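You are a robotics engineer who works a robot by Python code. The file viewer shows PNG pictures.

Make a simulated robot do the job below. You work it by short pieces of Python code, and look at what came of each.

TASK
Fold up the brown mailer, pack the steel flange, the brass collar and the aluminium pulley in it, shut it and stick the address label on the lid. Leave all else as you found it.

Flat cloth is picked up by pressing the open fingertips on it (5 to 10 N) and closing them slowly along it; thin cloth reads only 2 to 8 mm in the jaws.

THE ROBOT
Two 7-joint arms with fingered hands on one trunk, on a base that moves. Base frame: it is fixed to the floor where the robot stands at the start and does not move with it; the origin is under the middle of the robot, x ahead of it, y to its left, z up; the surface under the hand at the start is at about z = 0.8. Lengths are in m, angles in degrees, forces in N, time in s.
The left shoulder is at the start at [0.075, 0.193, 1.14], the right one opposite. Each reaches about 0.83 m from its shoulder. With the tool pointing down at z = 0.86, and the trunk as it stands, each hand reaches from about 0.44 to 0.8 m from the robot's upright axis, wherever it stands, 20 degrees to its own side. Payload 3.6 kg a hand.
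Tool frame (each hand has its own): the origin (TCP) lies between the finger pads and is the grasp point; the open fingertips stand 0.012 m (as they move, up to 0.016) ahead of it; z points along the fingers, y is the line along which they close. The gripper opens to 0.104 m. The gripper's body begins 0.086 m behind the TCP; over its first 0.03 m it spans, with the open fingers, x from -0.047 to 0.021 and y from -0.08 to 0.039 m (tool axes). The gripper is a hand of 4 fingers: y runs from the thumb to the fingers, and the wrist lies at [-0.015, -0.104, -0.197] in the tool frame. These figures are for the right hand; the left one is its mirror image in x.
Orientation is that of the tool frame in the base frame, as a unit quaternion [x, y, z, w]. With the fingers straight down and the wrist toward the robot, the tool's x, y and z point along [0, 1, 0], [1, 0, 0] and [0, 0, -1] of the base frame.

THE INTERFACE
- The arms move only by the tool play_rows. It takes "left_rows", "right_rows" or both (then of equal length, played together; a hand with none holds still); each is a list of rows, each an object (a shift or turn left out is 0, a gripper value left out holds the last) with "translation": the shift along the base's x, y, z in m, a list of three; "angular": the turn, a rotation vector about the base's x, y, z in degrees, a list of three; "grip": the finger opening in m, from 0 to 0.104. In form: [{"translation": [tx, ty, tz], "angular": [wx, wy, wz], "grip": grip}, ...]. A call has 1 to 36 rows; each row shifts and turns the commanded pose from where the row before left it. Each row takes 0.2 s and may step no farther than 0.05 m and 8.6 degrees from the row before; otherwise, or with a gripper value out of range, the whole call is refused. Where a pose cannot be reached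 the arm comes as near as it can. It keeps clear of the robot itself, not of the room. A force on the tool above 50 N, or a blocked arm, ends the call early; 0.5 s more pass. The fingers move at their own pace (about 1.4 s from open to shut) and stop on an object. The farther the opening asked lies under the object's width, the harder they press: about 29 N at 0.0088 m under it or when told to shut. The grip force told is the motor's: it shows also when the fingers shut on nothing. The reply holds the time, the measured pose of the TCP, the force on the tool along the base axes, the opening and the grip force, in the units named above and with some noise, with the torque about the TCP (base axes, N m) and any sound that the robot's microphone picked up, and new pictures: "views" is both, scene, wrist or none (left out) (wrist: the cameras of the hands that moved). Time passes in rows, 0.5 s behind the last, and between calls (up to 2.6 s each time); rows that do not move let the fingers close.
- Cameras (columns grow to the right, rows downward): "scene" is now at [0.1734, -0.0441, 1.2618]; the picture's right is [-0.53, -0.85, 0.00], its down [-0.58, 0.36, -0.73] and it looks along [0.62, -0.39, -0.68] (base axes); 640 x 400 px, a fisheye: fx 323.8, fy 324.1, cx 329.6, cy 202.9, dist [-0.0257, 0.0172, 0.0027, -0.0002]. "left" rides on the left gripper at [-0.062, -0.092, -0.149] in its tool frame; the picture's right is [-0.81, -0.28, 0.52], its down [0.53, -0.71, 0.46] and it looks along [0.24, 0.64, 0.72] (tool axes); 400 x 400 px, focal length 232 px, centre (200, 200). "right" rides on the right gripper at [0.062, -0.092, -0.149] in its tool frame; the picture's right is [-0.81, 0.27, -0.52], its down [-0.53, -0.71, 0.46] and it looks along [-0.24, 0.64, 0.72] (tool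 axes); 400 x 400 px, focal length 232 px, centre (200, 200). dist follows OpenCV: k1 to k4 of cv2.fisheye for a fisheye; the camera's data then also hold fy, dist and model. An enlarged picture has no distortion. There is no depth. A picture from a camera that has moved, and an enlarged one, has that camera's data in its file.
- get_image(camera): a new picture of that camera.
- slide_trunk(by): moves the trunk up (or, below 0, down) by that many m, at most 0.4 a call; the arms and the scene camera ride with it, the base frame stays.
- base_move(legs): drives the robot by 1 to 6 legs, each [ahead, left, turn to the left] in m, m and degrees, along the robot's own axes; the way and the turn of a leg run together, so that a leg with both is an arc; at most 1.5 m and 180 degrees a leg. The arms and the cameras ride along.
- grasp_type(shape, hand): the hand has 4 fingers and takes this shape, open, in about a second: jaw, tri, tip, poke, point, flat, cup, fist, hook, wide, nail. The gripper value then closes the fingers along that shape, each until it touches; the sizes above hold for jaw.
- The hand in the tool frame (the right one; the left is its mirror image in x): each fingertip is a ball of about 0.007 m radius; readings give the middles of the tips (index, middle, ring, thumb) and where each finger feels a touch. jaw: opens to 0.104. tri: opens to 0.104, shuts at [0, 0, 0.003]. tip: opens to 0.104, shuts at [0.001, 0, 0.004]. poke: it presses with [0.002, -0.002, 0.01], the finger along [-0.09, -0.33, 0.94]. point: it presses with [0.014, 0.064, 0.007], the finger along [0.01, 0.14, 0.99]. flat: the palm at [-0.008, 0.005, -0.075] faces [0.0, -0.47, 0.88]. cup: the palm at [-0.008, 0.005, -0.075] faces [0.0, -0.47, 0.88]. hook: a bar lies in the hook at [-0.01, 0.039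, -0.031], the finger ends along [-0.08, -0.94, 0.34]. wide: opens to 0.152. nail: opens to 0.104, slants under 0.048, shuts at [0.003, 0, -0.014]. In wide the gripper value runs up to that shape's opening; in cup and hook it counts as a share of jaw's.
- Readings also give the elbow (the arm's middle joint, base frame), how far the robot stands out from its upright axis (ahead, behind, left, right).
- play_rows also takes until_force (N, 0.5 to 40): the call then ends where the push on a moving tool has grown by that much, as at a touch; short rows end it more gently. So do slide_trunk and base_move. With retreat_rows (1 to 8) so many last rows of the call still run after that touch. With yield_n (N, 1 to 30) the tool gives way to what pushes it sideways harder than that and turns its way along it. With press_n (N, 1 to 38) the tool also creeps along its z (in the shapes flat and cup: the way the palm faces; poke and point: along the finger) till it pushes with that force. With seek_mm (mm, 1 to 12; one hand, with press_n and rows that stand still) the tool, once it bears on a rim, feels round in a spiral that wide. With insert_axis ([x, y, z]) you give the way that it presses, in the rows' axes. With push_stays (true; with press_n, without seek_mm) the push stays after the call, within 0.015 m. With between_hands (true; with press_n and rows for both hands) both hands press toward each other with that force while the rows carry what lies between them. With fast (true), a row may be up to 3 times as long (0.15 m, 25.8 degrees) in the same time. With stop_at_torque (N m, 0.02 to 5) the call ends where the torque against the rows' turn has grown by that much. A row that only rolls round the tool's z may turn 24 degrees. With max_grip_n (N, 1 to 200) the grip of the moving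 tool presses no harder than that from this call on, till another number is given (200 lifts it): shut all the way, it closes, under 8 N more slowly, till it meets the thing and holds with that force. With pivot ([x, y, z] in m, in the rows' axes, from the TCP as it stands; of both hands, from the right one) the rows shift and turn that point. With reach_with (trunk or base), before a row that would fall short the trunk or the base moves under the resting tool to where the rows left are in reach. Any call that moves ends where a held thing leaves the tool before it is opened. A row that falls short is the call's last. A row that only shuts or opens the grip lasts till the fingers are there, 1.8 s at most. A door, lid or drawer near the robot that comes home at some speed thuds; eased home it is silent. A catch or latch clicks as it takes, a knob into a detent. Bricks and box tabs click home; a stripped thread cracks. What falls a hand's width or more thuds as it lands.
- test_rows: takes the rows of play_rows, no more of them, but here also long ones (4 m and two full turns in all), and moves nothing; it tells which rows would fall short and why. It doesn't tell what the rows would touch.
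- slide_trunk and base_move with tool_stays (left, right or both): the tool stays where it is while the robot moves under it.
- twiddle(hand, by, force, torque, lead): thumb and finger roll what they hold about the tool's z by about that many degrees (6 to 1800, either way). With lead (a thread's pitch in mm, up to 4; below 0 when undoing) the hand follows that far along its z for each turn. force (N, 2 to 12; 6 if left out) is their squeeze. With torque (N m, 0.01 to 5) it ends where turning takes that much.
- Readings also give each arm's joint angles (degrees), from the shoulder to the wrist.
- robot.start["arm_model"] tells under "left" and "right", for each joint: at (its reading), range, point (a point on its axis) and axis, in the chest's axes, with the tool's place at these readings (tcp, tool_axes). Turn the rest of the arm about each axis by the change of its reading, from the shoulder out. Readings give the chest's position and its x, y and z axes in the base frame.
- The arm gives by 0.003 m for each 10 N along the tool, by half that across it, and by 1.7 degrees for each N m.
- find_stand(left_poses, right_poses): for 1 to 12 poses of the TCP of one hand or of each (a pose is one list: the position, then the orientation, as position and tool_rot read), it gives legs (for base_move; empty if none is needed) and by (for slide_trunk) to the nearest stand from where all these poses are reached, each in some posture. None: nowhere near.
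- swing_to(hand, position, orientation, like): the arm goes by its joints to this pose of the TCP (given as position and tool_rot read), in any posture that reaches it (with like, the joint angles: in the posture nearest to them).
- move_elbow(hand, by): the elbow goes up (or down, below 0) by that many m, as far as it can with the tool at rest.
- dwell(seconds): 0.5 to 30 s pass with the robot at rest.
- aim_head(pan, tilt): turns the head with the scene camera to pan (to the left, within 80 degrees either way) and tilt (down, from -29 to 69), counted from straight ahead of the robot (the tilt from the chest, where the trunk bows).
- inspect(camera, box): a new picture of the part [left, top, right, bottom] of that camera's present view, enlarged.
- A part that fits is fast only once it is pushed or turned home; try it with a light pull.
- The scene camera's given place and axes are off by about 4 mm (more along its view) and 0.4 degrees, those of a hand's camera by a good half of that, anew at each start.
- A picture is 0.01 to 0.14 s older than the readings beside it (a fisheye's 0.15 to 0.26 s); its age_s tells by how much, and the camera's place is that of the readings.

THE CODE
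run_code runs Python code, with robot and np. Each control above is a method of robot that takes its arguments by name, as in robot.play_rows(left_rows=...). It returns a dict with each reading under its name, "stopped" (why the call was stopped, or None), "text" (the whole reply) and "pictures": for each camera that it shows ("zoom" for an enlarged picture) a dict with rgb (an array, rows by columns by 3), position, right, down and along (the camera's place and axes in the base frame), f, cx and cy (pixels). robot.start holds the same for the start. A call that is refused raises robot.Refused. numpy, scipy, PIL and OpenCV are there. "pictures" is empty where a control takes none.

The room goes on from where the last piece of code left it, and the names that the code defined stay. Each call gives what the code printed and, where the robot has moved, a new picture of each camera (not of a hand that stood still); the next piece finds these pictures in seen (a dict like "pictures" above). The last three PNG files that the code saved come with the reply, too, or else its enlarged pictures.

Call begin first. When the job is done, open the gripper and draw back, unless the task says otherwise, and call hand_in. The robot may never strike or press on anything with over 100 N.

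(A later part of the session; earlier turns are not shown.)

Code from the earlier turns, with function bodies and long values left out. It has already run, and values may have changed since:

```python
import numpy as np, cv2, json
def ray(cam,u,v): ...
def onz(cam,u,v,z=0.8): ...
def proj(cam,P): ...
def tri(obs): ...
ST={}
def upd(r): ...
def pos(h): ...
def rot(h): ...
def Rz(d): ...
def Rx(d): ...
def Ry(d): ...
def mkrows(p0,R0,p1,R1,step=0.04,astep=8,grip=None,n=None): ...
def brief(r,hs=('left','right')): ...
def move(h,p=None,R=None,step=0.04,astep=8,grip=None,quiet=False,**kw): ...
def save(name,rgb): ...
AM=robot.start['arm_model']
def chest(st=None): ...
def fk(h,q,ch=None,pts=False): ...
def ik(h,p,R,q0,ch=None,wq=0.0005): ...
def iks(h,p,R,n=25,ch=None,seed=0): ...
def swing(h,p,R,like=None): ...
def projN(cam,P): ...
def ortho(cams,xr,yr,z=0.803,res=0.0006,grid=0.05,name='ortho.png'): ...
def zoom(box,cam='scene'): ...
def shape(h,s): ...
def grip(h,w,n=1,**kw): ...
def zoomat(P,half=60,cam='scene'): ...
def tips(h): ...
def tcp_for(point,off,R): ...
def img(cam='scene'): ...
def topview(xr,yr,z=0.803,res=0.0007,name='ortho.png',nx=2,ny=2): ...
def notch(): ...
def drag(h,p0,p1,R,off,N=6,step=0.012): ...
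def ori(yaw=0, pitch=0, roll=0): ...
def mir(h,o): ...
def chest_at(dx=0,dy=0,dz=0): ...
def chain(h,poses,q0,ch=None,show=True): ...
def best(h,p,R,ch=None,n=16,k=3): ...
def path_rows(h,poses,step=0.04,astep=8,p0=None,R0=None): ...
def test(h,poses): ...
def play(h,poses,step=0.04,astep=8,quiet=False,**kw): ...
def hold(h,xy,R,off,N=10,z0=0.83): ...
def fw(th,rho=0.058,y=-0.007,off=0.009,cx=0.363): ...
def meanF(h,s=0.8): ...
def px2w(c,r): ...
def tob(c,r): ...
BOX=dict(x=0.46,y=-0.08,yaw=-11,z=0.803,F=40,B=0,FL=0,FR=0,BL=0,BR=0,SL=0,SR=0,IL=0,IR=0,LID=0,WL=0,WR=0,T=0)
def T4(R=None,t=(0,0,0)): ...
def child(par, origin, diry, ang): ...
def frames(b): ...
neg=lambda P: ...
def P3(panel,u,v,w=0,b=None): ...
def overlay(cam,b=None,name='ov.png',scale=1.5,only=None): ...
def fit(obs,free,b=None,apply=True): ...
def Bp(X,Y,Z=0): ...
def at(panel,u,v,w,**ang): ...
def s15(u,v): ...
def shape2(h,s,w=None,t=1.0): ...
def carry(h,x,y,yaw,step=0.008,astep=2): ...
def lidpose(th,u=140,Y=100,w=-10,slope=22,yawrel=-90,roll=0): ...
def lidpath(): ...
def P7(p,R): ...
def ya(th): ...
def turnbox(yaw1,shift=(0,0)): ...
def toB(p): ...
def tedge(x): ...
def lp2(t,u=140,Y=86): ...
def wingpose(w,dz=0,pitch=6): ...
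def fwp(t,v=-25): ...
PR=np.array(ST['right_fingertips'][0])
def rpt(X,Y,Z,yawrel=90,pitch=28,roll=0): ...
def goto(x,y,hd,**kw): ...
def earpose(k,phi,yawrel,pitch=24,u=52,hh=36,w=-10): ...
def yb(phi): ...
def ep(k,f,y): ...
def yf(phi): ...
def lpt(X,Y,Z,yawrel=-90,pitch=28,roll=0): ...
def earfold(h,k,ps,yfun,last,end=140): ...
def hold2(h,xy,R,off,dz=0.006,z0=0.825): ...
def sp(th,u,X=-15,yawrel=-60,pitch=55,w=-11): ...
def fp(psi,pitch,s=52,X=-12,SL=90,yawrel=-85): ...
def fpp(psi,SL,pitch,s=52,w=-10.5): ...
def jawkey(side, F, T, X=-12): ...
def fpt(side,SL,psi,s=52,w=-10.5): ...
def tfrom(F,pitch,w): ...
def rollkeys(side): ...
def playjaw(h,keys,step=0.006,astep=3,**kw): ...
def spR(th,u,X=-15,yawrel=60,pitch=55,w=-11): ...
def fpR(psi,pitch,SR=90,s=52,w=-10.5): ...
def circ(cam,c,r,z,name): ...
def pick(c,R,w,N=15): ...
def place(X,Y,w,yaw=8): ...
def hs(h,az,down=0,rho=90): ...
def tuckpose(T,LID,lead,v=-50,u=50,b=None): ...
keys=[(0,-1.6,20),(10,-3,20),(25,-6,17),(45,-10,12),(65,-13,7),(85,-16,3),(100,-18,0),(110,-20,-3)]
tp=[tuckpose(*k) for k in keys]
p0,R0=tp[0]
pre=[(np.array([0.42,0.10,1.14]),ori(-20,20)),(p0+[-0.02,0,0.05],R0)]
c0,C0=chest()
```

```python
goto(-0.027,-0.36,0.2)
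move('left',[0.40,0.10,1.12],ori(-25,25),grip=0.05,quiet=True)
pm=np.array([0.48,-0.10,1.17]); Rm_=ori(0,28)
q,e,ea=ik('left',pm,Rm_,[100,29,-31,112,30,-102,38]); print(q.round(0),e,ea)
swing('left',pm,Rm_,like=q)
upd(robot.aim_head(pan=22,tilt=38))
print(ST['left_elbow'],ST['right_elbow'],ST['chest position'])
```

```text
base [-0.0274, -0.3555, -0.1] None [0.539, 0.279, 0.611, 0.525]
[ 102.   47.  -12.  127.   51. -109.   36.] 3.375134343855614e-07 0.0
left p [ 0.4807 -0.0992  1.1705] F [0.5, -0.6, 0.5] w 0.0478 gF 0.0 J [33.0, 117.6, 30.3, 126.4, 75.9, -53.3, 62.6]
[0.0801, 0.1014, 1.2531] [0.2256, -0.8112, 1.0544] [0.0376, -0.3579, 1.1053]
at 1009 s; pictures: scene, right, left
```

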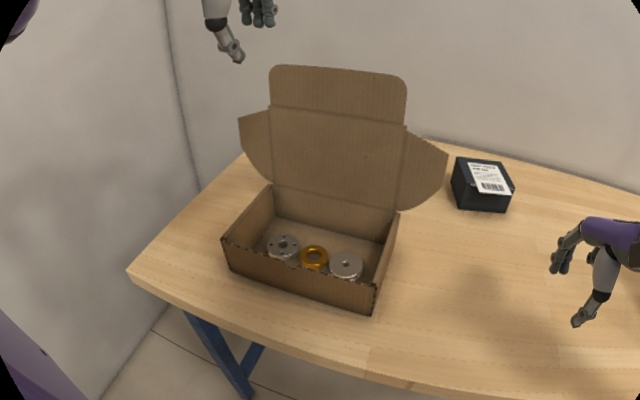

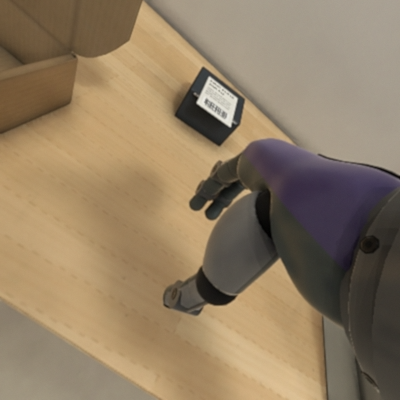

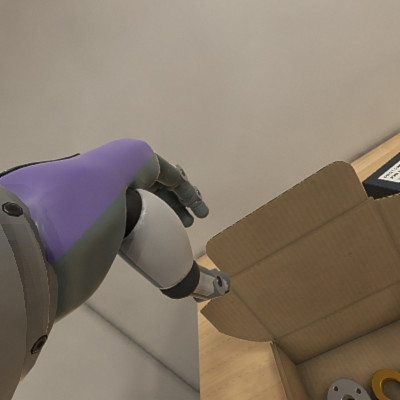

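```python
cs=img('scene'); cl=img('left')
overlay(cs,name='ov1.png'); overlay(cl,name='ov2.png',scale=2)
test('left',pre[1:]+tp)
q=chain('left',pre[1:]+tp,ST['left_joint angles'])
```

```text
every row is in reach
left fingertips at the last pose, as now bent (base frame): [[0.594, -0.215, 1.058], [0.594, -0.198, 1.058], [0.59, -0.182, 1.059], [0.588, -0.209, 0.993]]
0 [  5. 146.  44. 104.  86. -49.  70.] e 0.0000 0.0 mg 1 elbow [ 0.2  -0.01  1.32] wrist [ 0.42 -0.2   1.3 ]
1 [ -2. 146.  44. 105.  76. -47.  77.] e 0.0000 0.0 mg 1 elbow [ 0.23 -0.01  1.3 ] wrist [ 0.44 -0.2   1.25]
2 [  1. 146.  39. 113.  58. -46.  95.] e 0.0000 0.0 mg 1 elbow [ 0.21 -0.01  1.31] wrist [ 0.41 -0.2   1.22]
3 [  2. 146.  35. 120.  38. -50. 113.] e 0.0000 0.0 mg 1 elbow [ 0.21 -0.    1.31] wrist [ 0.39 -0.2   1.19]
4 [ -3. 145.  33. 127.  18. -63. 127.] e 0.0000 0.0 mg 2 elbow [ 0.23 -0.    1.3 ] wrist [ 0.37 -0.2   1.14]
5 [-11. 145.  32. 130.  -0. -79. 134.] e 0.0000 0.0 mg 2 elbow [ 0.26 -0.    1.27] wrist [ 0.36 -0.2   1.08]
6 [-26. 144.  35. 127. -19. -95. 133.] e 0.0000 0.0 mg 3 elbow [0.29 0.   1.21] wrist [ 0.36 -0.2   1.01]
7 [ -38.  143.   39.  121.  -34. -102.  131.] e 0.0000 0.0 mg 4 elbow [0.31 0.01 1.16] wrist [ 0.37 -0.2   0.96]
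8 [ -43.  144.   39.  116.  -40. -105.  131.] e 0.0000 0.0 mg 3 elbow [0.32 0.   1.14] wrist [ 0.38 -0.2   0.94]
at 1009 s; pictures: scene, ov1.png, ov2.png
```

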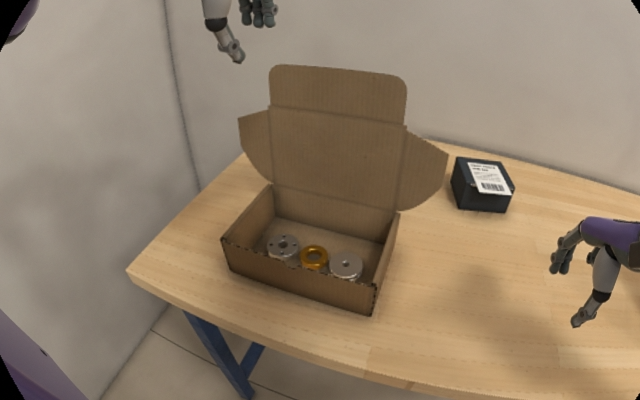

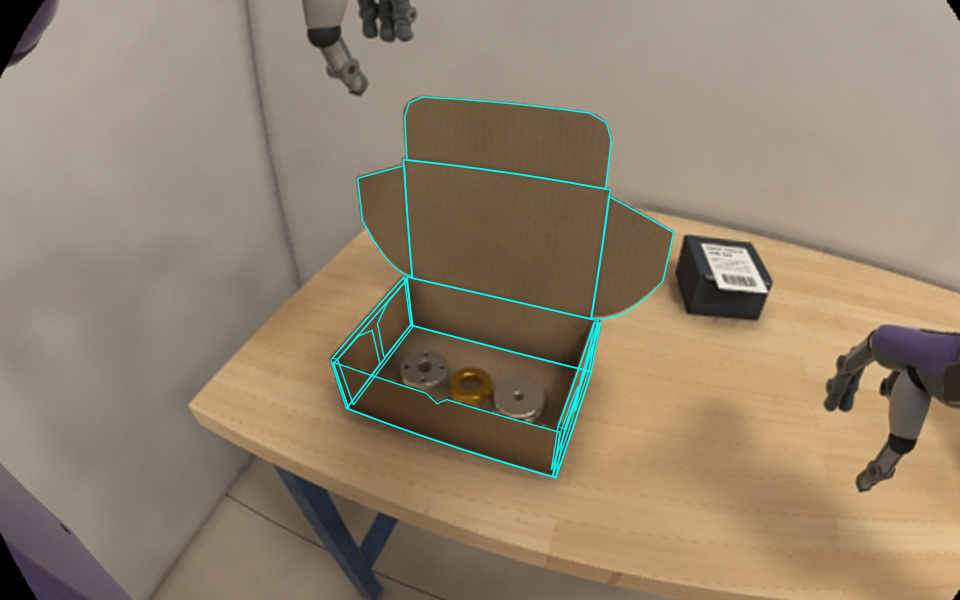

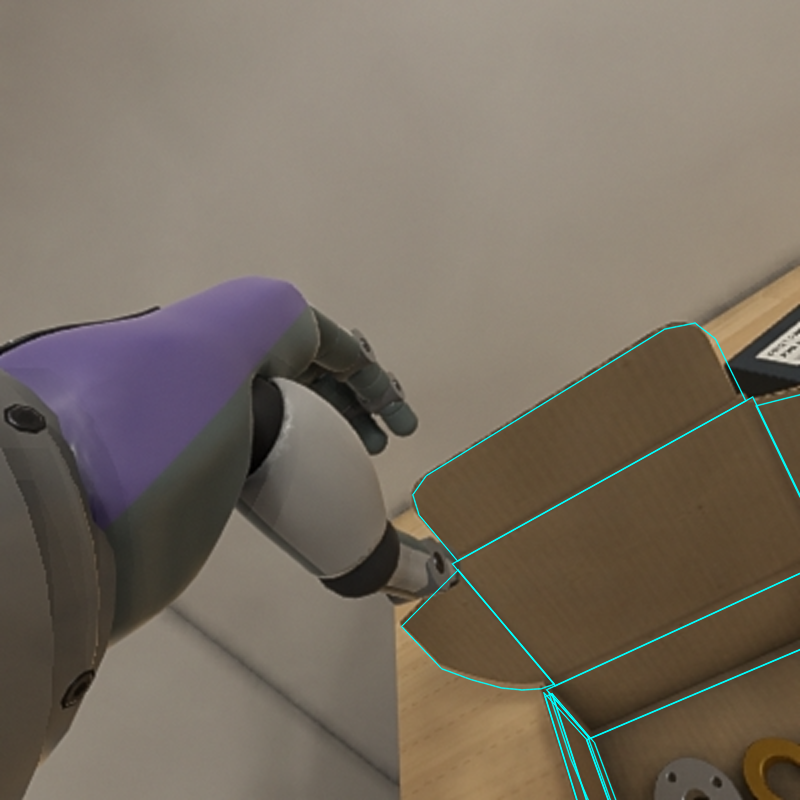

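```python
move('left',[0.53,-0.17,1.16],ori(0,30),quiet=True)
r=upd(robot.move_elbow(hand='left',by=-0.2)); brief(r,['left']); print(ST['left_elbow'])
test('left',pre[1:]+tp)
q=chain('left',pre[1:]+tp,ST['left_joint angles'])
```

```text
left p [ 0.5283 -0.1704  1.1603] F [-0.4, 0.3, 0.1] w 0.0478 gF 0.1 J [-58.1, 127.9, 131.0, 122.9, 49.7, -93.2, 55.0]
[0.2612, 0.0702, 1.1114]
every row is in reach
left fingertips at the last pose, as now bent (base frame): [[0.596, -0.214, 1.058], [0.596, -0.197, 1.058], [0.591, -0.182, 1.059], [0.59, -0.209, 0.993]]
0 [-45. 137. 112. 104.  59. -90.  56.] e 0.0000 0.0 mg 10 elbow [0.29 0.03 1.16] wrist [ 0.42 -0.2   1.3 ]
1 [-48. 136. 106. 105.  55. -83.  59.] e 0.0000 0.0 mg 11 elbow [0.29 0.03 1.14] wrist [ 0.44 -0.2   1.25]
2 [-50. 132. 104. 113.  45. -80.  66.] e 0.0000 0.0 mg 15 elbow [0.28 0.05 1.13] wrist [ 0.41 -0.2   1.22]
3 [-52. 129. 102. 120.  33. -78.  73.] e 0.0000 0.0 mg 14 elbow [0.27 0.06 1.12] wrist [ 0.39 -0.2   1.19]
4 [-56. 127.  98. 127.  15. -76.  81.] e 0.0000 0.0 mg 10 elbow [0.26 0.07 1.1 ] wrist [ 0.37 -0.2   1.14]
5 [-62. 125.  92. 130.  -8. -76.  91.] e 0.0000 0.0 mg 4 elbow [0.26 0.07 1.08] wrist [ 0.36 -0.2   1.08]
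6 [-65. 126.  82. 127. -32. -80. 102.] e 0.0000 0.0 mg 1 elbow [0.26 0.07 1.06] wrist [ 0.36 -0.2   1.02]
7 [-61. 131.  68. 121. -47. -88. 114.] e 0.0000 0.0 mg 5 elbow [0.28 0.05 1.07] wrist [ 0.37 -0.2   0.96]
8 [-61. 134.  64. 116. -52. -92. 118.] e 0.0000 0.0 mg 5 elbow [0.29 0.04 1.07] wrist [ 0.38 -0.2   0.94]
at 1013 s; pictures: scene, left
```

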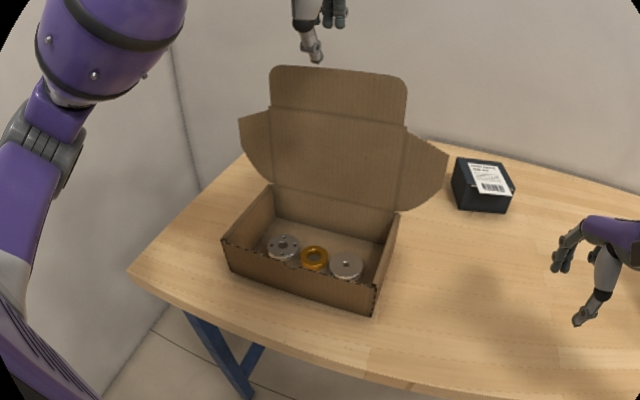

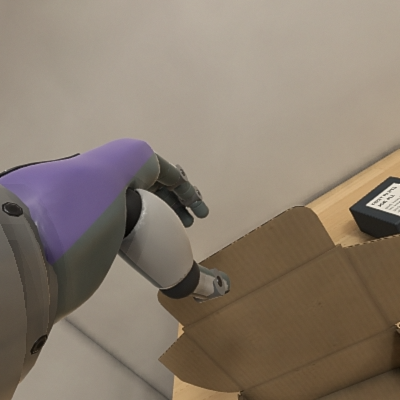

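```python
p0,R0=tp[0]
move('left',p0+[-0.002,0,0.05],R0,quiet=True)
move('left',p0,R0,step=0.01,until_force=4)
r=grip('left',0.0,1,max_grip_n=18); r=upd(robot.dwell(seconds=0.6)); brief(r,['left'])
print(np.round([toB(t) for t in tips('left')],1))
```

```text
left p [ 0.5945 -0.2091  1.0882] F [-0.1, -0.2, -0.5] w 0.0478 gF 0.1 J [-47.1, 135.3, 103.9, 105.4, 55.3, -81.7, 60.5]
  >> left joints allow a turn about the tool's z of: [100.0, -30.0]
   err [-0.0006 -0.0015  0.0001] 0.1
left p [ 0.5949 -0.2086  1.0882] F [-0.8, -0.1, -0.6] w 0.0001 gF 18.1 J [-47.1, 135.3, 103.9, 105.3, 55.5, -81.6, 60.3]
  >> left_mean force: [-0.32, -0.16, 0.35]
  >> left_touch: [[-0.005, 0.0022, 0.002], [0.01, 0.002, 0.0033], [0.0274, 0.0045, -0.0007], [-0.0001, -0.0013, 0.0051]]
  >> right_mean force: [0.02, -0.31, 0.26]
[[ 98.8 -55.3 283.9]
 [ 98.3 -40.3 282.8]
 [ 97.6 -23.4 287.2]
 [ 85.2 -51.2 280.8]]
at 1019 s; pictures: scene, left
```

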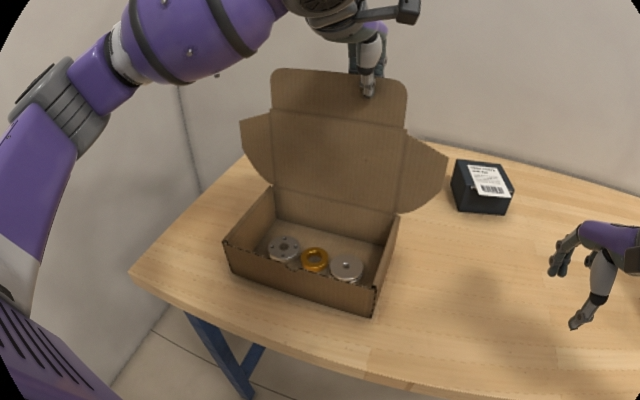

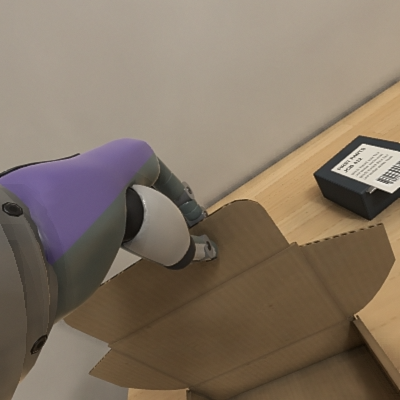

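```python
play('left',tp[1:4],step=0.005,astep=2.5,until_force=14)
print(ST['left_torque'],ST.get('left_touch'))
cs=img('scene'); cl=img('left'); b=dict(BOX,T=45,LID=-10)
overlay(cs,b,name='ov1.png',only=['LID','T','WL','WR','B','F']); overlay(cl,b,name='ov2.png',scale=2,only=['LID','T','WL','WR','B'])
```

```text
left p [ 0.5832 -0.2083  1.0825] F [-1.9, 0.3, 9.4] w 0.0001 gF 17.8 J [-47.8, 126.4, 87.6, 127.2, 15.0, -75.3, 87.3]
  >> left_touch: [[-0.0053, 0.0038, 0.0031], [0.0112, 0.0043, 0.0029], [0.0282, 0.0061, -0.0019], [0.001, -0.0006, 0.0047]]
  >> left joints allow a turn about the tool's z of: [60.0, -60.0]
   err [-0.0028 -0.0005  0.0063] 0.5
[0.12, 0.18, -0.13] [[-0.0053, 0.0038, 0.0031], [0.0112, 0.0043, 0.0029], [0.0282, 0.0061, -0.0019], [0.001, -0.0006, 0.0047]]
at 1022 s; pictures: scene, left, ov1.png, ov2.png
```

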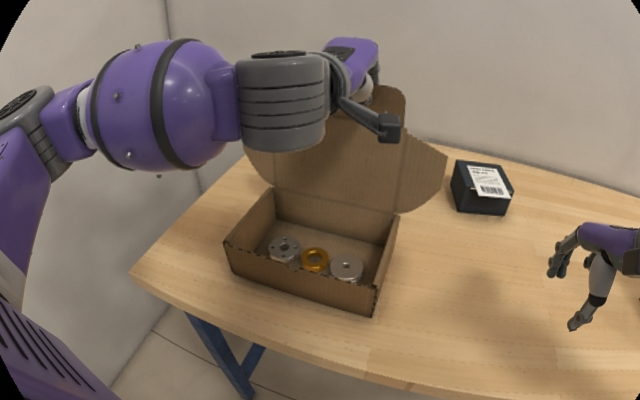

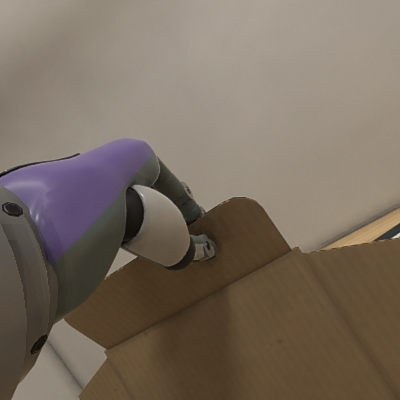

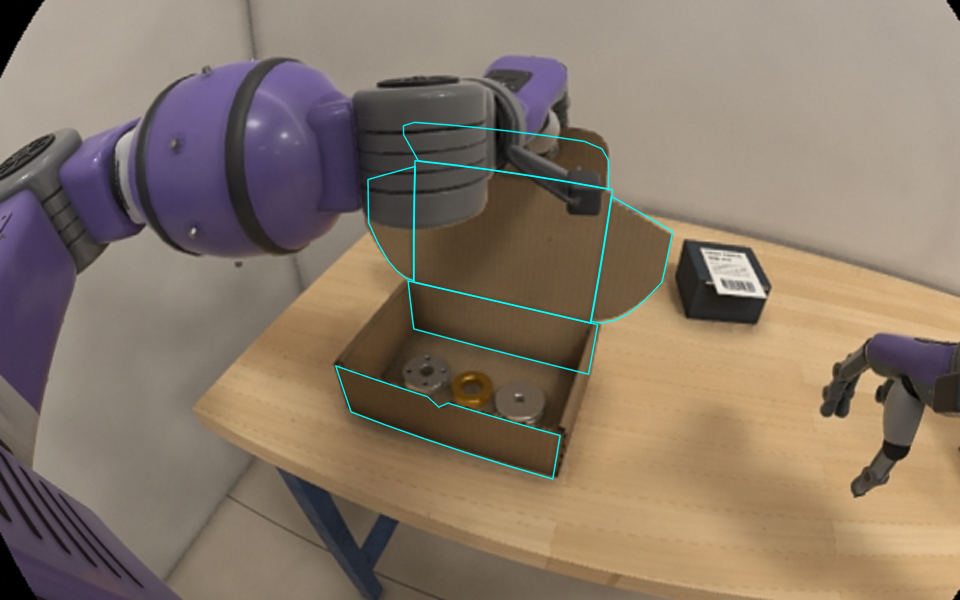

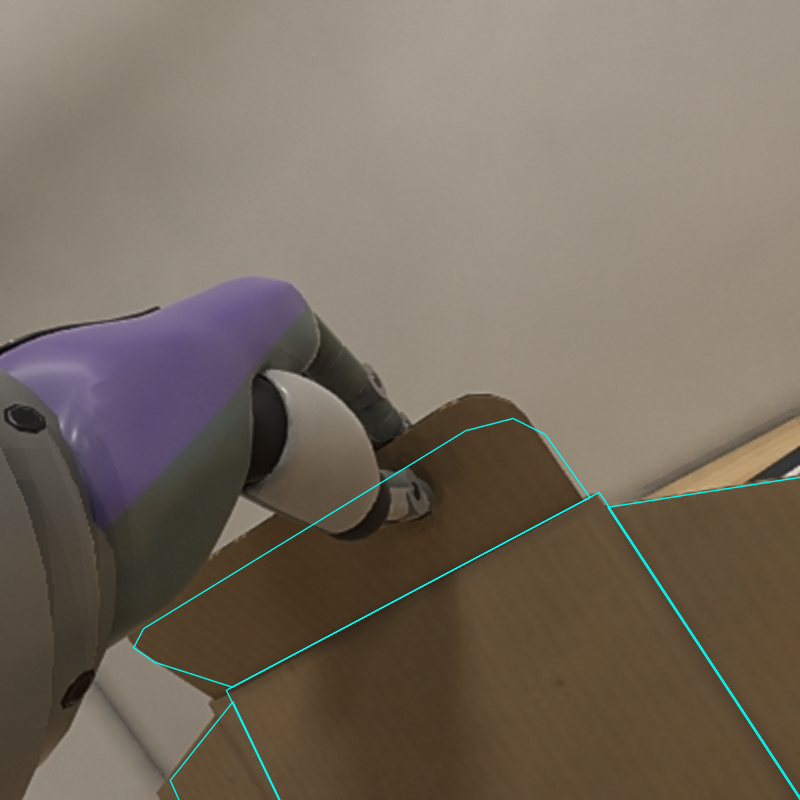

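```python
keys2=[(50,-11,18),(65,-13,12),(85,-16,6)]
tp2=[tuckpose(*k,u=48) for k in keys2]
play('left',tp2,step=0.005,astep=2.5,until_force=14)
print(ST['left_torque'])
cs=img('scene'); cl=img('left'); b=dict(BOX,T=85,LID=-16)
overlay(cs,b,name='ov1.png',only=['LID','T','WL','WR','B','F']); overlay(cl,b,name='ov2.png',scale=2,only=['LID','T','WL','WR','B'])
```

```text
left p [ 0.5852 -0.2085  1.0447] F [-1.1, -1.0, 3.4] w 0.0001 gF 17.7 J [-51.2, 130.8, 61.9, 124.9, -34.3, -87.1, 114.5]
  >> left_touch: [[-0.0051, 0.0031, 0.0026], [0.0094, 0.003, 0.0044], [0.0277, 0.0027, -0.0006], [0.0001, 0.0002, 0.0026]]
  >> left joints allow a turn about the tool's z of: [120.0, -50.0]
   err [ 0.001  -0.0006 -0.0029] 0.4
[0.08, 0.02, 0.01]
at 1025 s; pictures: scene, left, ov1.png, ov2.png
```

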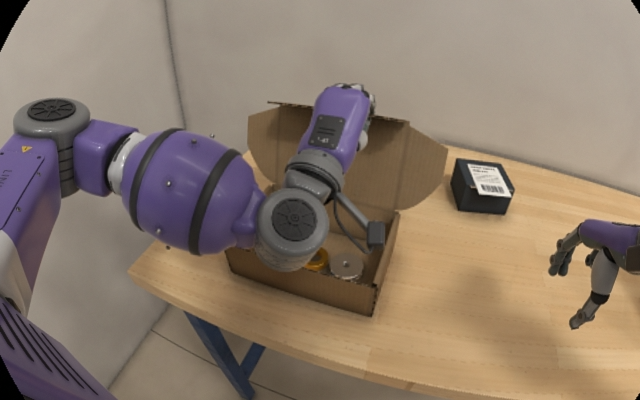

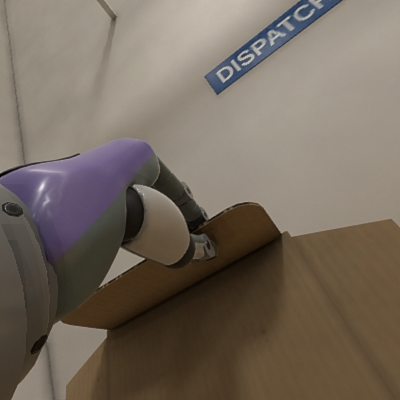

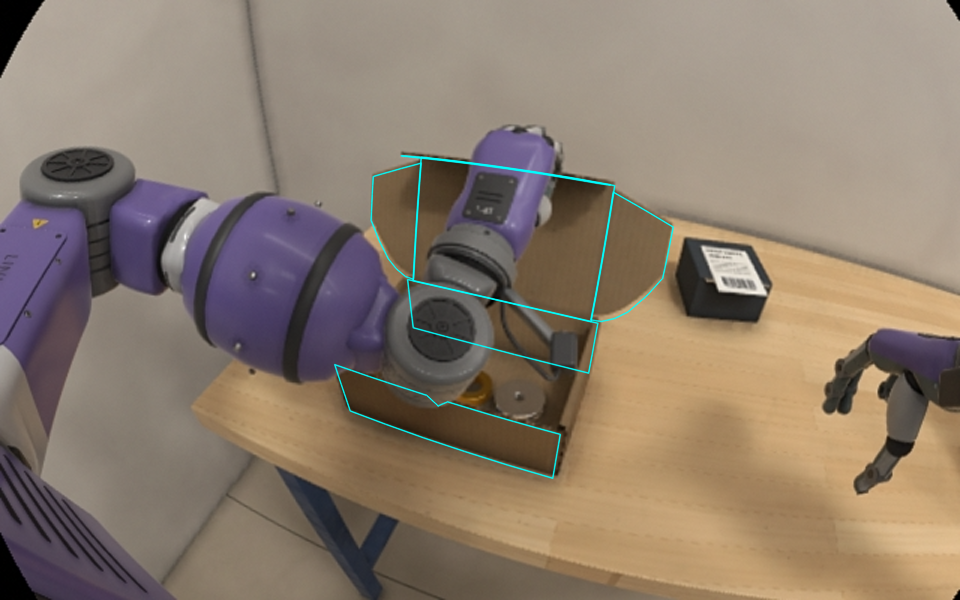

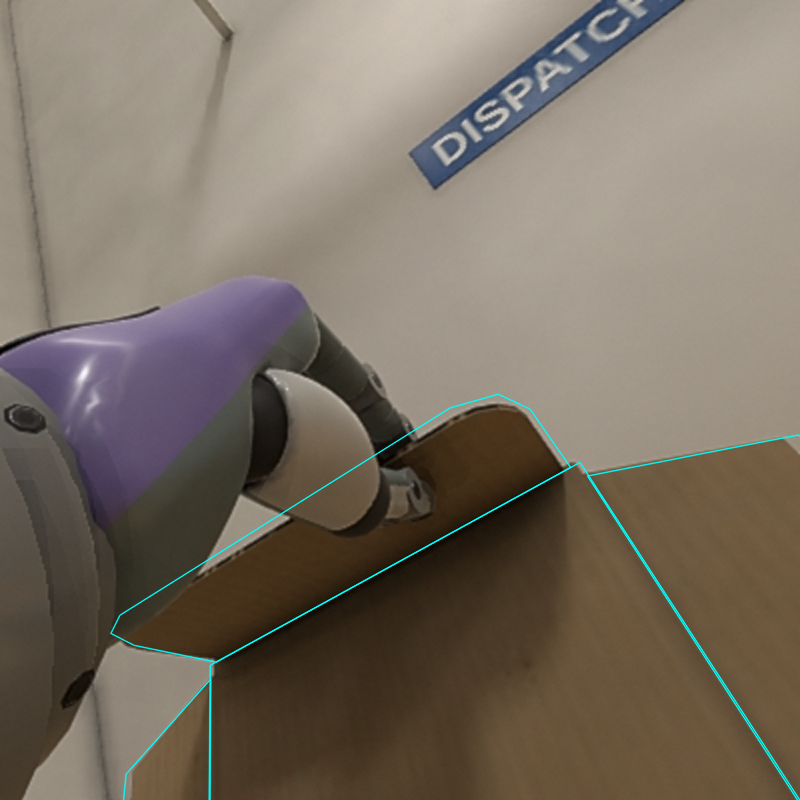

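```python
tp3=[tuckpose(*k,u=49) for k in [(100,-18,0),(110,-20,-3)]]
play('left',tp3,step=0.005,astep=2.5,until_force=10)
print(ST['left_torque'])
cs=img('scene'); cl=img('left'); b=dict(BOX,T=110,LID=-20)
overlay(cs,b,name='ov1.png',only=['LID','T','WL','WR','B','F']); overlay(cl,b,name='ov2.png',scale=2,only=['LID','T','WL','WR','B'])
```

```text
left p [ 0.5902 -0.2095  1.0262] F [-1.1, 0.6, 4.9] w 0.0001 gF 18.0 J [-58.3, 135.4, 58.7, 115.4, -50.6, -94.7, 120.7]
  >> left_touch: [[-0.0047, 0.0032, 0.0041], [0.0094, 0.0026, 0.0046], [0.0284, 0.0023, 0.0001], [0.0001, -0.0003, 0.0027]]
  >> left joints allow a turn about the tool's z of: [120.0, -40.0]
   err [ 0.0005 -0.0018 -0.0001] 0.1
[0.07, -0.04, 0.02]
at 1026 s; pictures: scene, left, ov1.png, ov2.png
```

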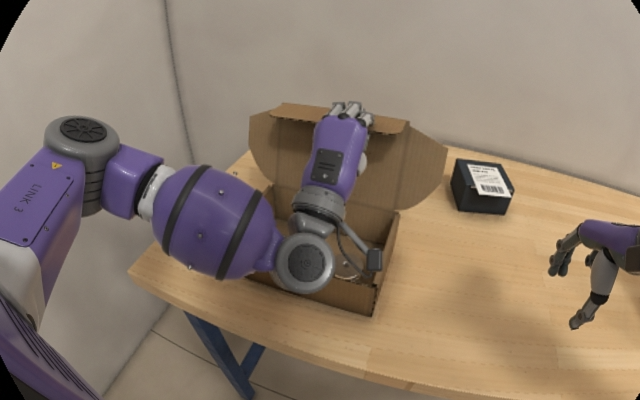

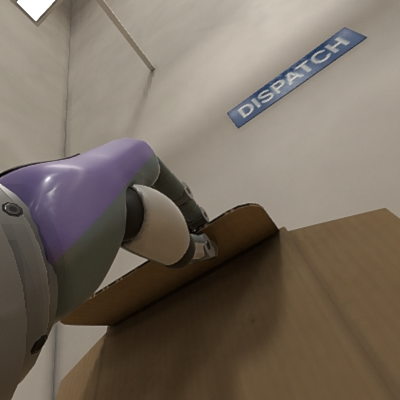

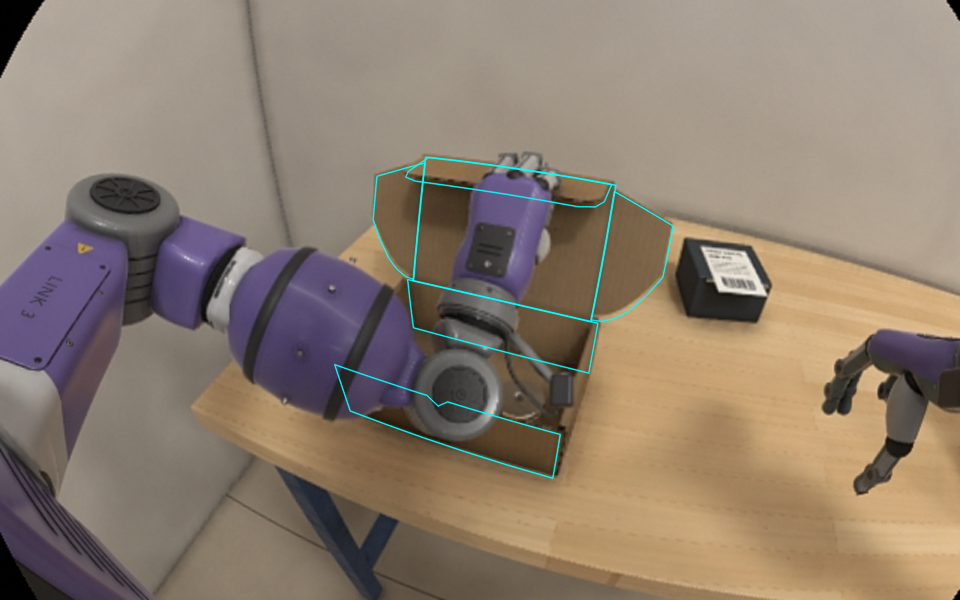

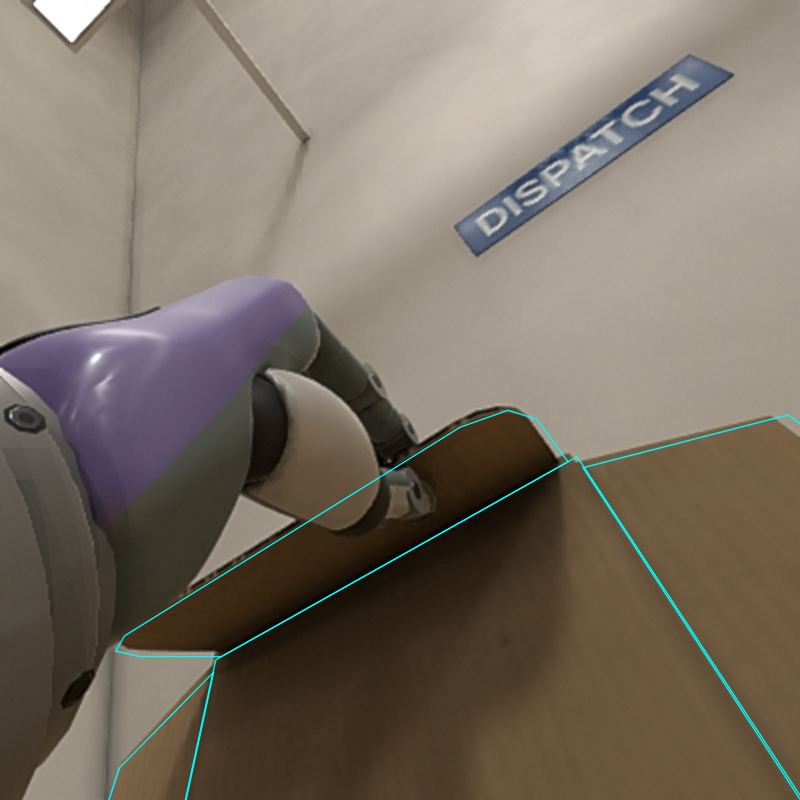

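```python
play('left',[tuckpose(102,-15,-3,u=49),tuckpose(95,-10,-4,u=49)],step=0.005,astep=2.5)
BOX.update(T=95,LID=-10)
shape2('right','jaw'); shape2('right','point')
Rw=hs('right',100,15,60)
def wtip(side,W,w=56,u=92,off=8.7,**k):
    return at('W'+side,w,u if side=='R' else -u,-off,**{'W'+side:W},**k)
P0=wtip('R',0); print(toB(P0).round(1))
a=tcp_for(Bp(60,-300,175),PR,Rw); b_=tcp_for(Bp(toB(P0)[0]+20,-240,170),PR,Rw); c_=tcp_for(P0+[0.008,0,0],PR,Rw)
t=test('right',[(a,Rw),(b_,Rw),(c_,Rw)]+[(tcp_for(wtip('R',W),PR,Rw),Rw) for W in (45,90,130)])
if 'every row' in t: play('right',[(a,Rw),(b_,Rw)],step=0.03,astep=7)
print([toB(t).round(0) for t in tips('right')])
```

```text
left p [ 0.5637 -0.2084  1.0364] F [0.1, -2.6, 2.2] w 0.0001 gF 18.0 J [-54.6, 130.8, 59.3, 126.1, -44.0, -93.0, 115.4]
  >> left_touch: [[-0.0054, 0.0022, 0.0041], [0.01, 0.0021, 0.0049], [0.0279, 0.0019, 0.0004], [-0.0007, -0.0013, 0.0039]]
  >> left joints allow a turn about the tool's z of: [120.0, -40.0]
   err [-0.0005 -0.0001 -0.002 ] 0.4
right jaw 0.1014 [[0.0059, 0.0596, 0.0033], [-0.0105, 0.0589, 0.0042], [-0.0286, 0.0589, -0.0001], [0.0004, -0.0586, 0.0017]]
right point 0.0957 [[0.0143, 0.0633, 0.0002], [-0.0101, -0.0067, -0.0587], [-0.0251, -0.0105, -0.0629], [0.018, 0.0309, -0.0267]]
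[ 107.8 -168.   167. ]
every row is in reach
right fingertips at the last pose, as now bent (base frame): [[0.557, -0.242, 0.979], [0.523, -0.32, 0.94], [0.53, -0.328, 0.928], [0.534, -0.276, 0.974]]
right p [ 0.5935 -0.4162  0.9299] F [-0.2, -0.2, 0.2] w 0.0957 gF 0.1 J [77.3, 28.6, -34.4, 64.3, 136.0, -55.7, -31.1]
  >> left_touch: [[-0.005, 0.0014, 0.0039], [0.0101, 0.0013, 0.0039], [0.0284, 0.0025, 0.0005], [-0.0008, -0.0012, 0.0029]]
  >> right joints allow a turn about the tool's z of: [140.0, -30.0]
   err [ 0.001   0.0015 -0.0014] 0.3
[array([ 129., -239.,  170.]), array([  94., -318.,  130.]), array([ 100., -325.,  117.]), array([ 105., -273.,  164.])]
at 1036 s; pictures: scene, right, left
```

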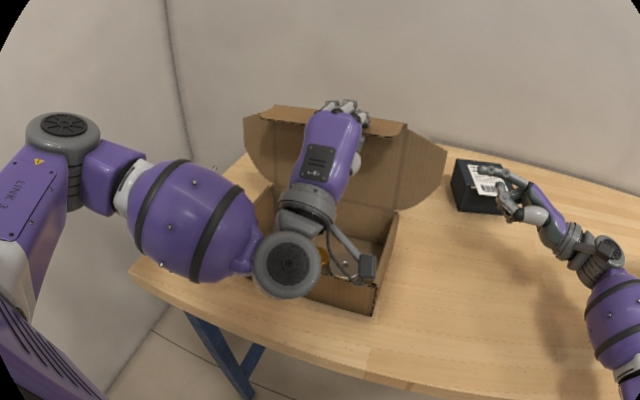

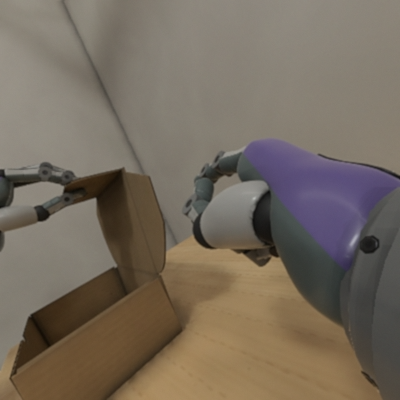

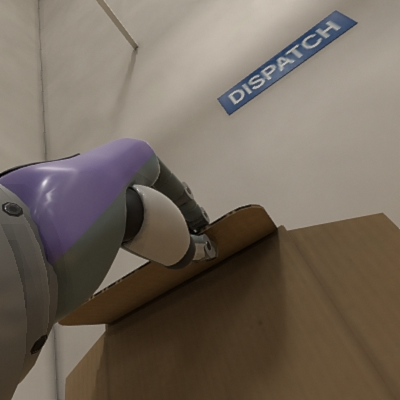

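```python
play('right',[(c_,Rw)],step=0.015,until_force=3)
print([toB(t).round(0) for t in tips('right')])
cr=img('right'); overlay(cr,name='ov2.png',scale=2,only=['LID','T','WR','B','SR','F'])
cs=img('scene'); overlay(cs,name='ov1.png',only=['LID','T','WL','WR','B','F'])
```

```text
right p [ 0.5785 -0.3489  0.9293] F [0.0, 0.9, -0.1] w 0.0957 gF 0.1 J [75.6, 25.9, -38.9, 72.9, 132.8, -45.1, -27.7]
  >> left_touch: [[-0.0048, 0.0015, 0.0039], [0.0098, 0.0013, 0.004], [0.0279, 0.002, -0.0007], [0.0003, -0.0006, 0.0026]]
  >> right joints allow a turn about the tool's z of: [150.0, -40.0]
   err [-0.0004 -0.0027  0.001 ] 0.2
[array([ 116., -171.,  169.]), array([  81., -250.,  130.]), array([  86., -257.,  116.]), array([  91., -205.,  163.])]
at 1040 s; pictures: scene, right, ov2.png, ov1.png
```

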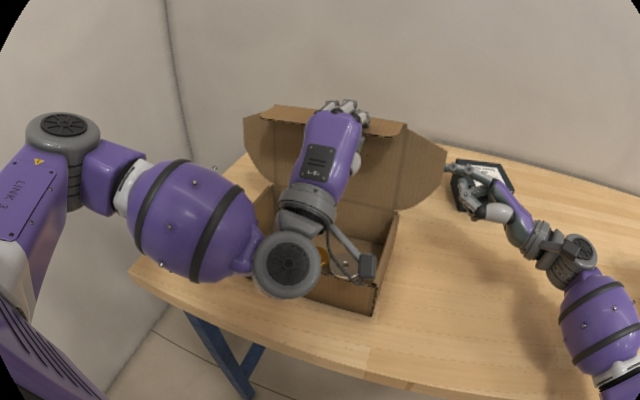

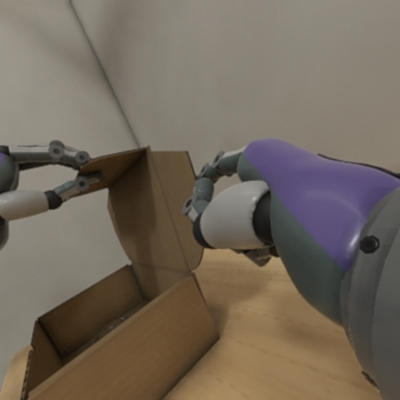

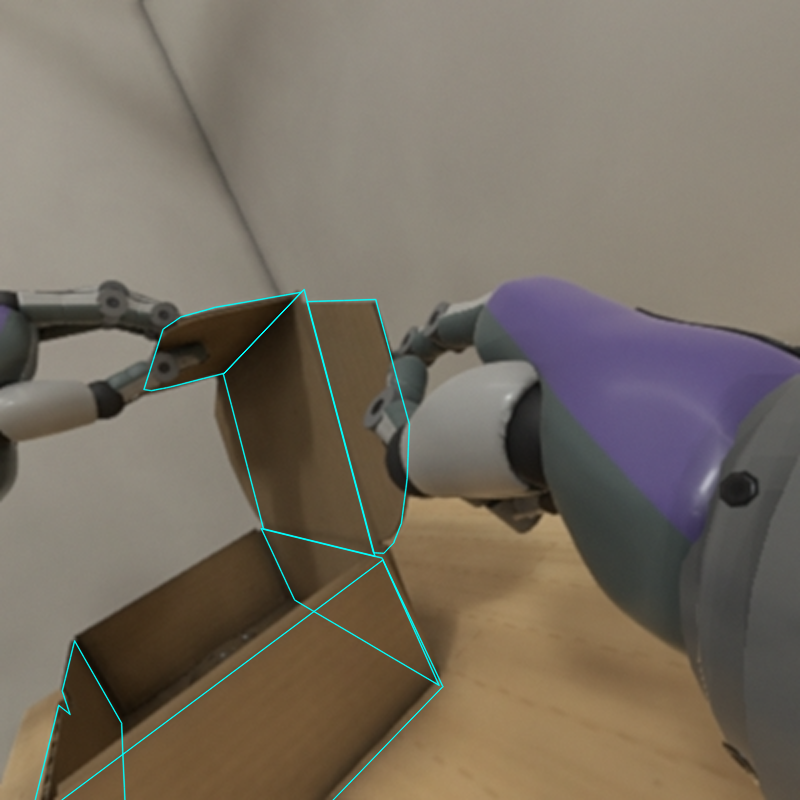

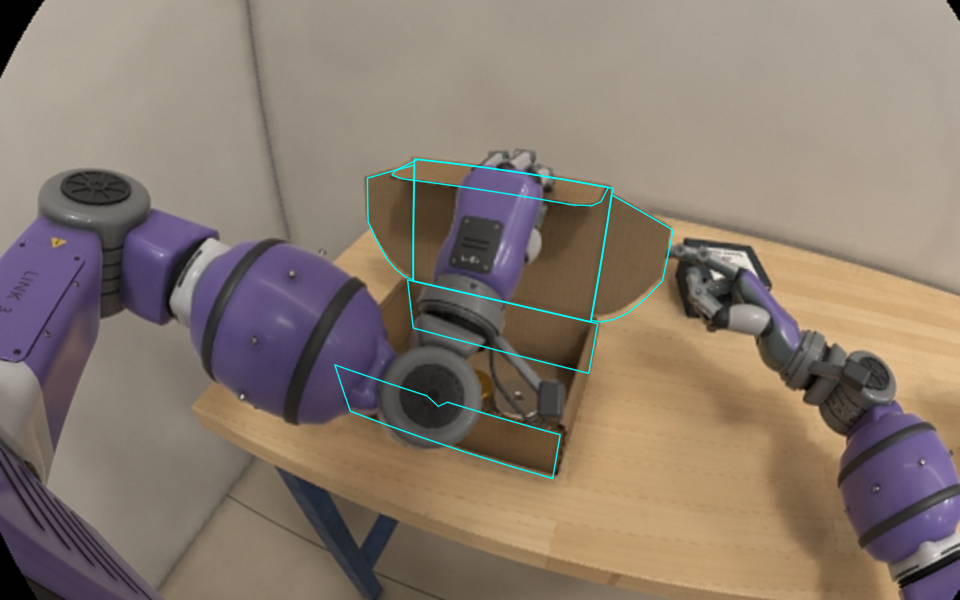

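```python
def sweep(h,side,Ws,R,off,w=55,**k):
    return play(h,[(tcp_for(wtip(side,W,w=w),off,R),R) for W in Ws],step=0.008,**k)
sweep('right','R',range(0,91,10),Rw,PR,until_force=6)
print(meanF('right',0.6),ST['left_mean force'],[toB(t).round(0) for t in tips('right')][0])
b=dict(BOX,WR=90)
cr=img('right'); overlay(cr,b,name='ov2.png',scale=2,only=['LID','T','WR','B','SR','F'])
cs=img('scene'); overlay(cs,b,name='ov1.png',only=['LID','T','WL','WR','B','F'])
```

```text
right p [ 0.5089 -0.3     0.9397] F [-0.6, -1.8, -0.8] w 0.0 gF 0.0 J [69.6, 30.9, -45.2, 95.0, 125.9, -28.2, -18.1]
  >> left_touch: [[-0.0053, 0.0027, 0.0037], [0.0101, 0.0019, 0.0055], [0.0277, 0.0012, 0.0], [-0.0007, -0.0013, 0.003]]
  >> right_touch: [[0.0195, 0.0679, 0.0049], -, -, -]
  >> right joints allow a turn about the tool's z of: [20.0, -100.0]
   err [ 0.0016  0.0003 -0.001 ] 0.5
[-0.5  -1.84  0.53] [-0.61, -0.7, 2.71] [  47. -121.  180.]
at 1045 s; pictures: scene, right, ov2.png, ov1.png
```

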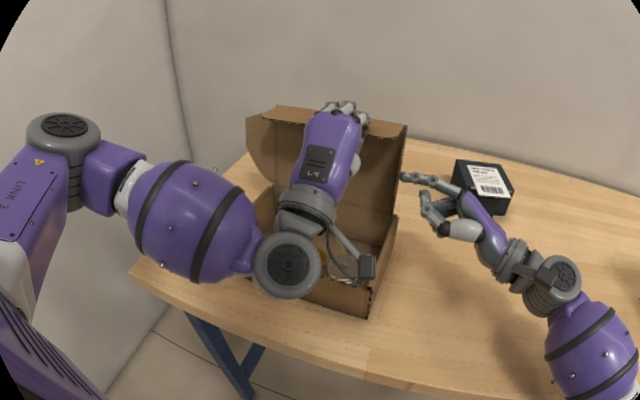

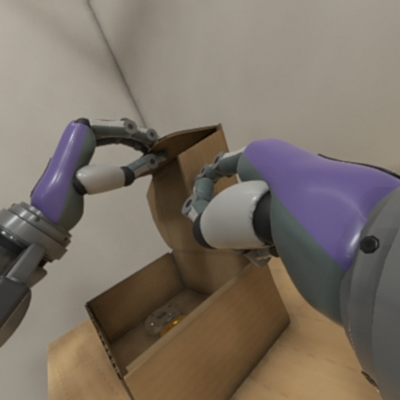

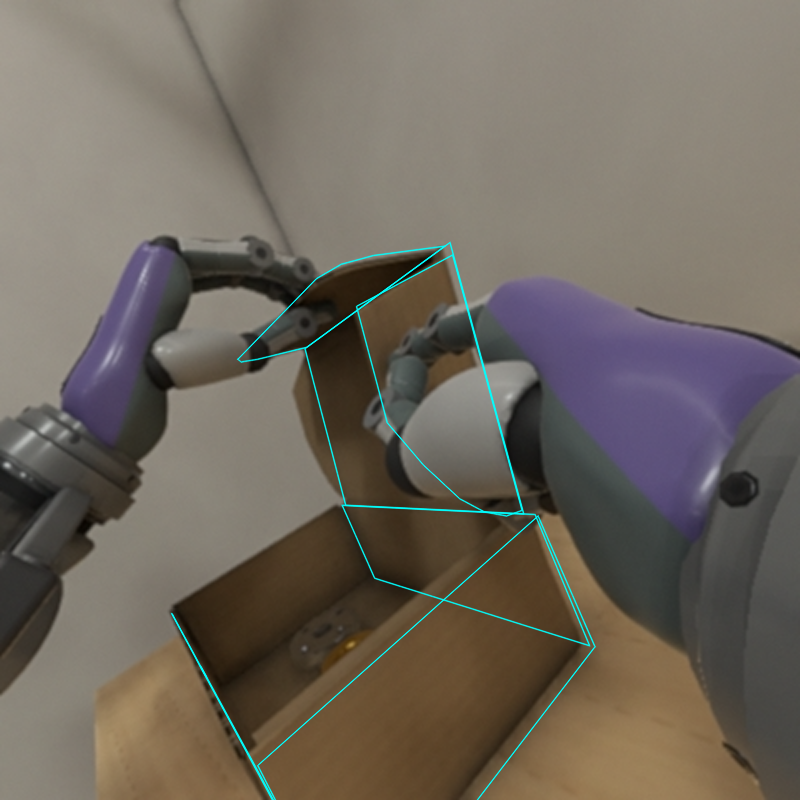

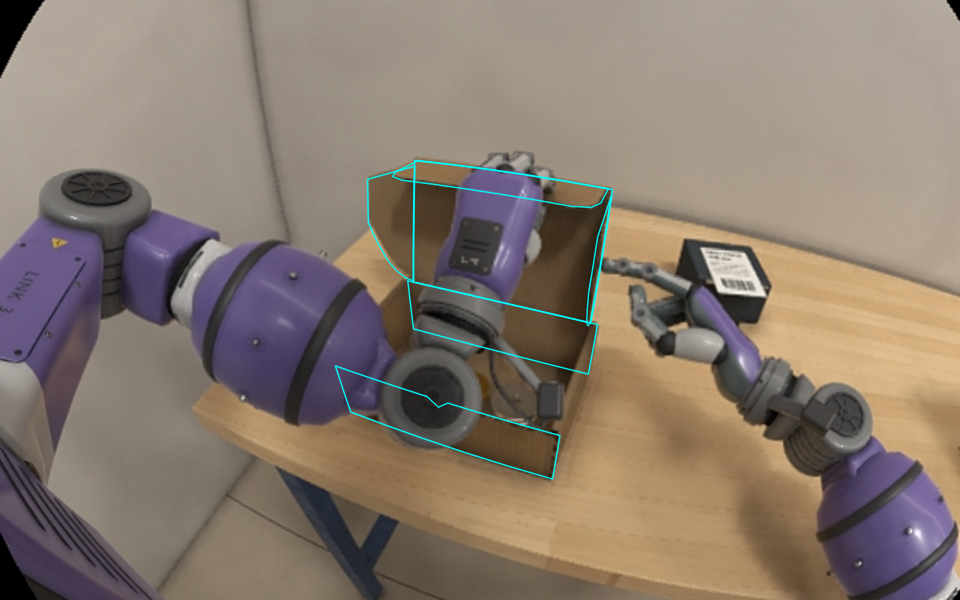

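```python
sweep('right','R',range(100,131,10),Rw,PR,until_force=6)
print(meanF('right',0.6),ST['left_mean force'],[toB(t).round(0) for t in tips('right')][0])
b=dict(BOX,WR=130)
cr=img('right'); overlay(cr,b,name='ov2.png',scale=2,only=['LID','T','WR','B','SR','F'])
cl=img('left'); overlay(cl,b,name='ov3.png',scale=2,only=['LID','T','WR','B'])
sweep('right','R',[120,105,90,75],Rw,PR,quiet=True)
move('right',pos('right')+[-0.01,-0.05,0],Rw,quiet=True)
b=dict(BOX,WR=90)
cs=img('scene'); overlay(cs,b,name='ov1.png',only=['LID','T','WL','WR','B','F'])
```

```text
right p [ 0.5124 -0.2624  0.9377] F [-0.6, -2.5, 1.0] w 0.0 gF 0.0 J [71.8, 25.7, -47.9, 92.0, 122.9, -26.1, -17.1]
  >> left_touch: [[-0.0079, 0.0018, 0.0041], [0.0099, 0.0019, 0.0054], [0.0273, 0.0019, -0.0003], [0.0003, -0.0006, 0.0033]]
  >> right_touch: [[0.0113, 0.0685, 0.005], -, -, -]
  >> right joints allow a turn about the tool's z of: [20.0, -90.0]
   err [-0.0012  0.0003 -0.0016] 0.2
[-1.24 -1.66  0.79] [-0.4, -0.01, 2.57] [ 51. -84. 177.]
at 1051 s; pictures: scene, right, ov2.png, ov3.png, ov1.png
```

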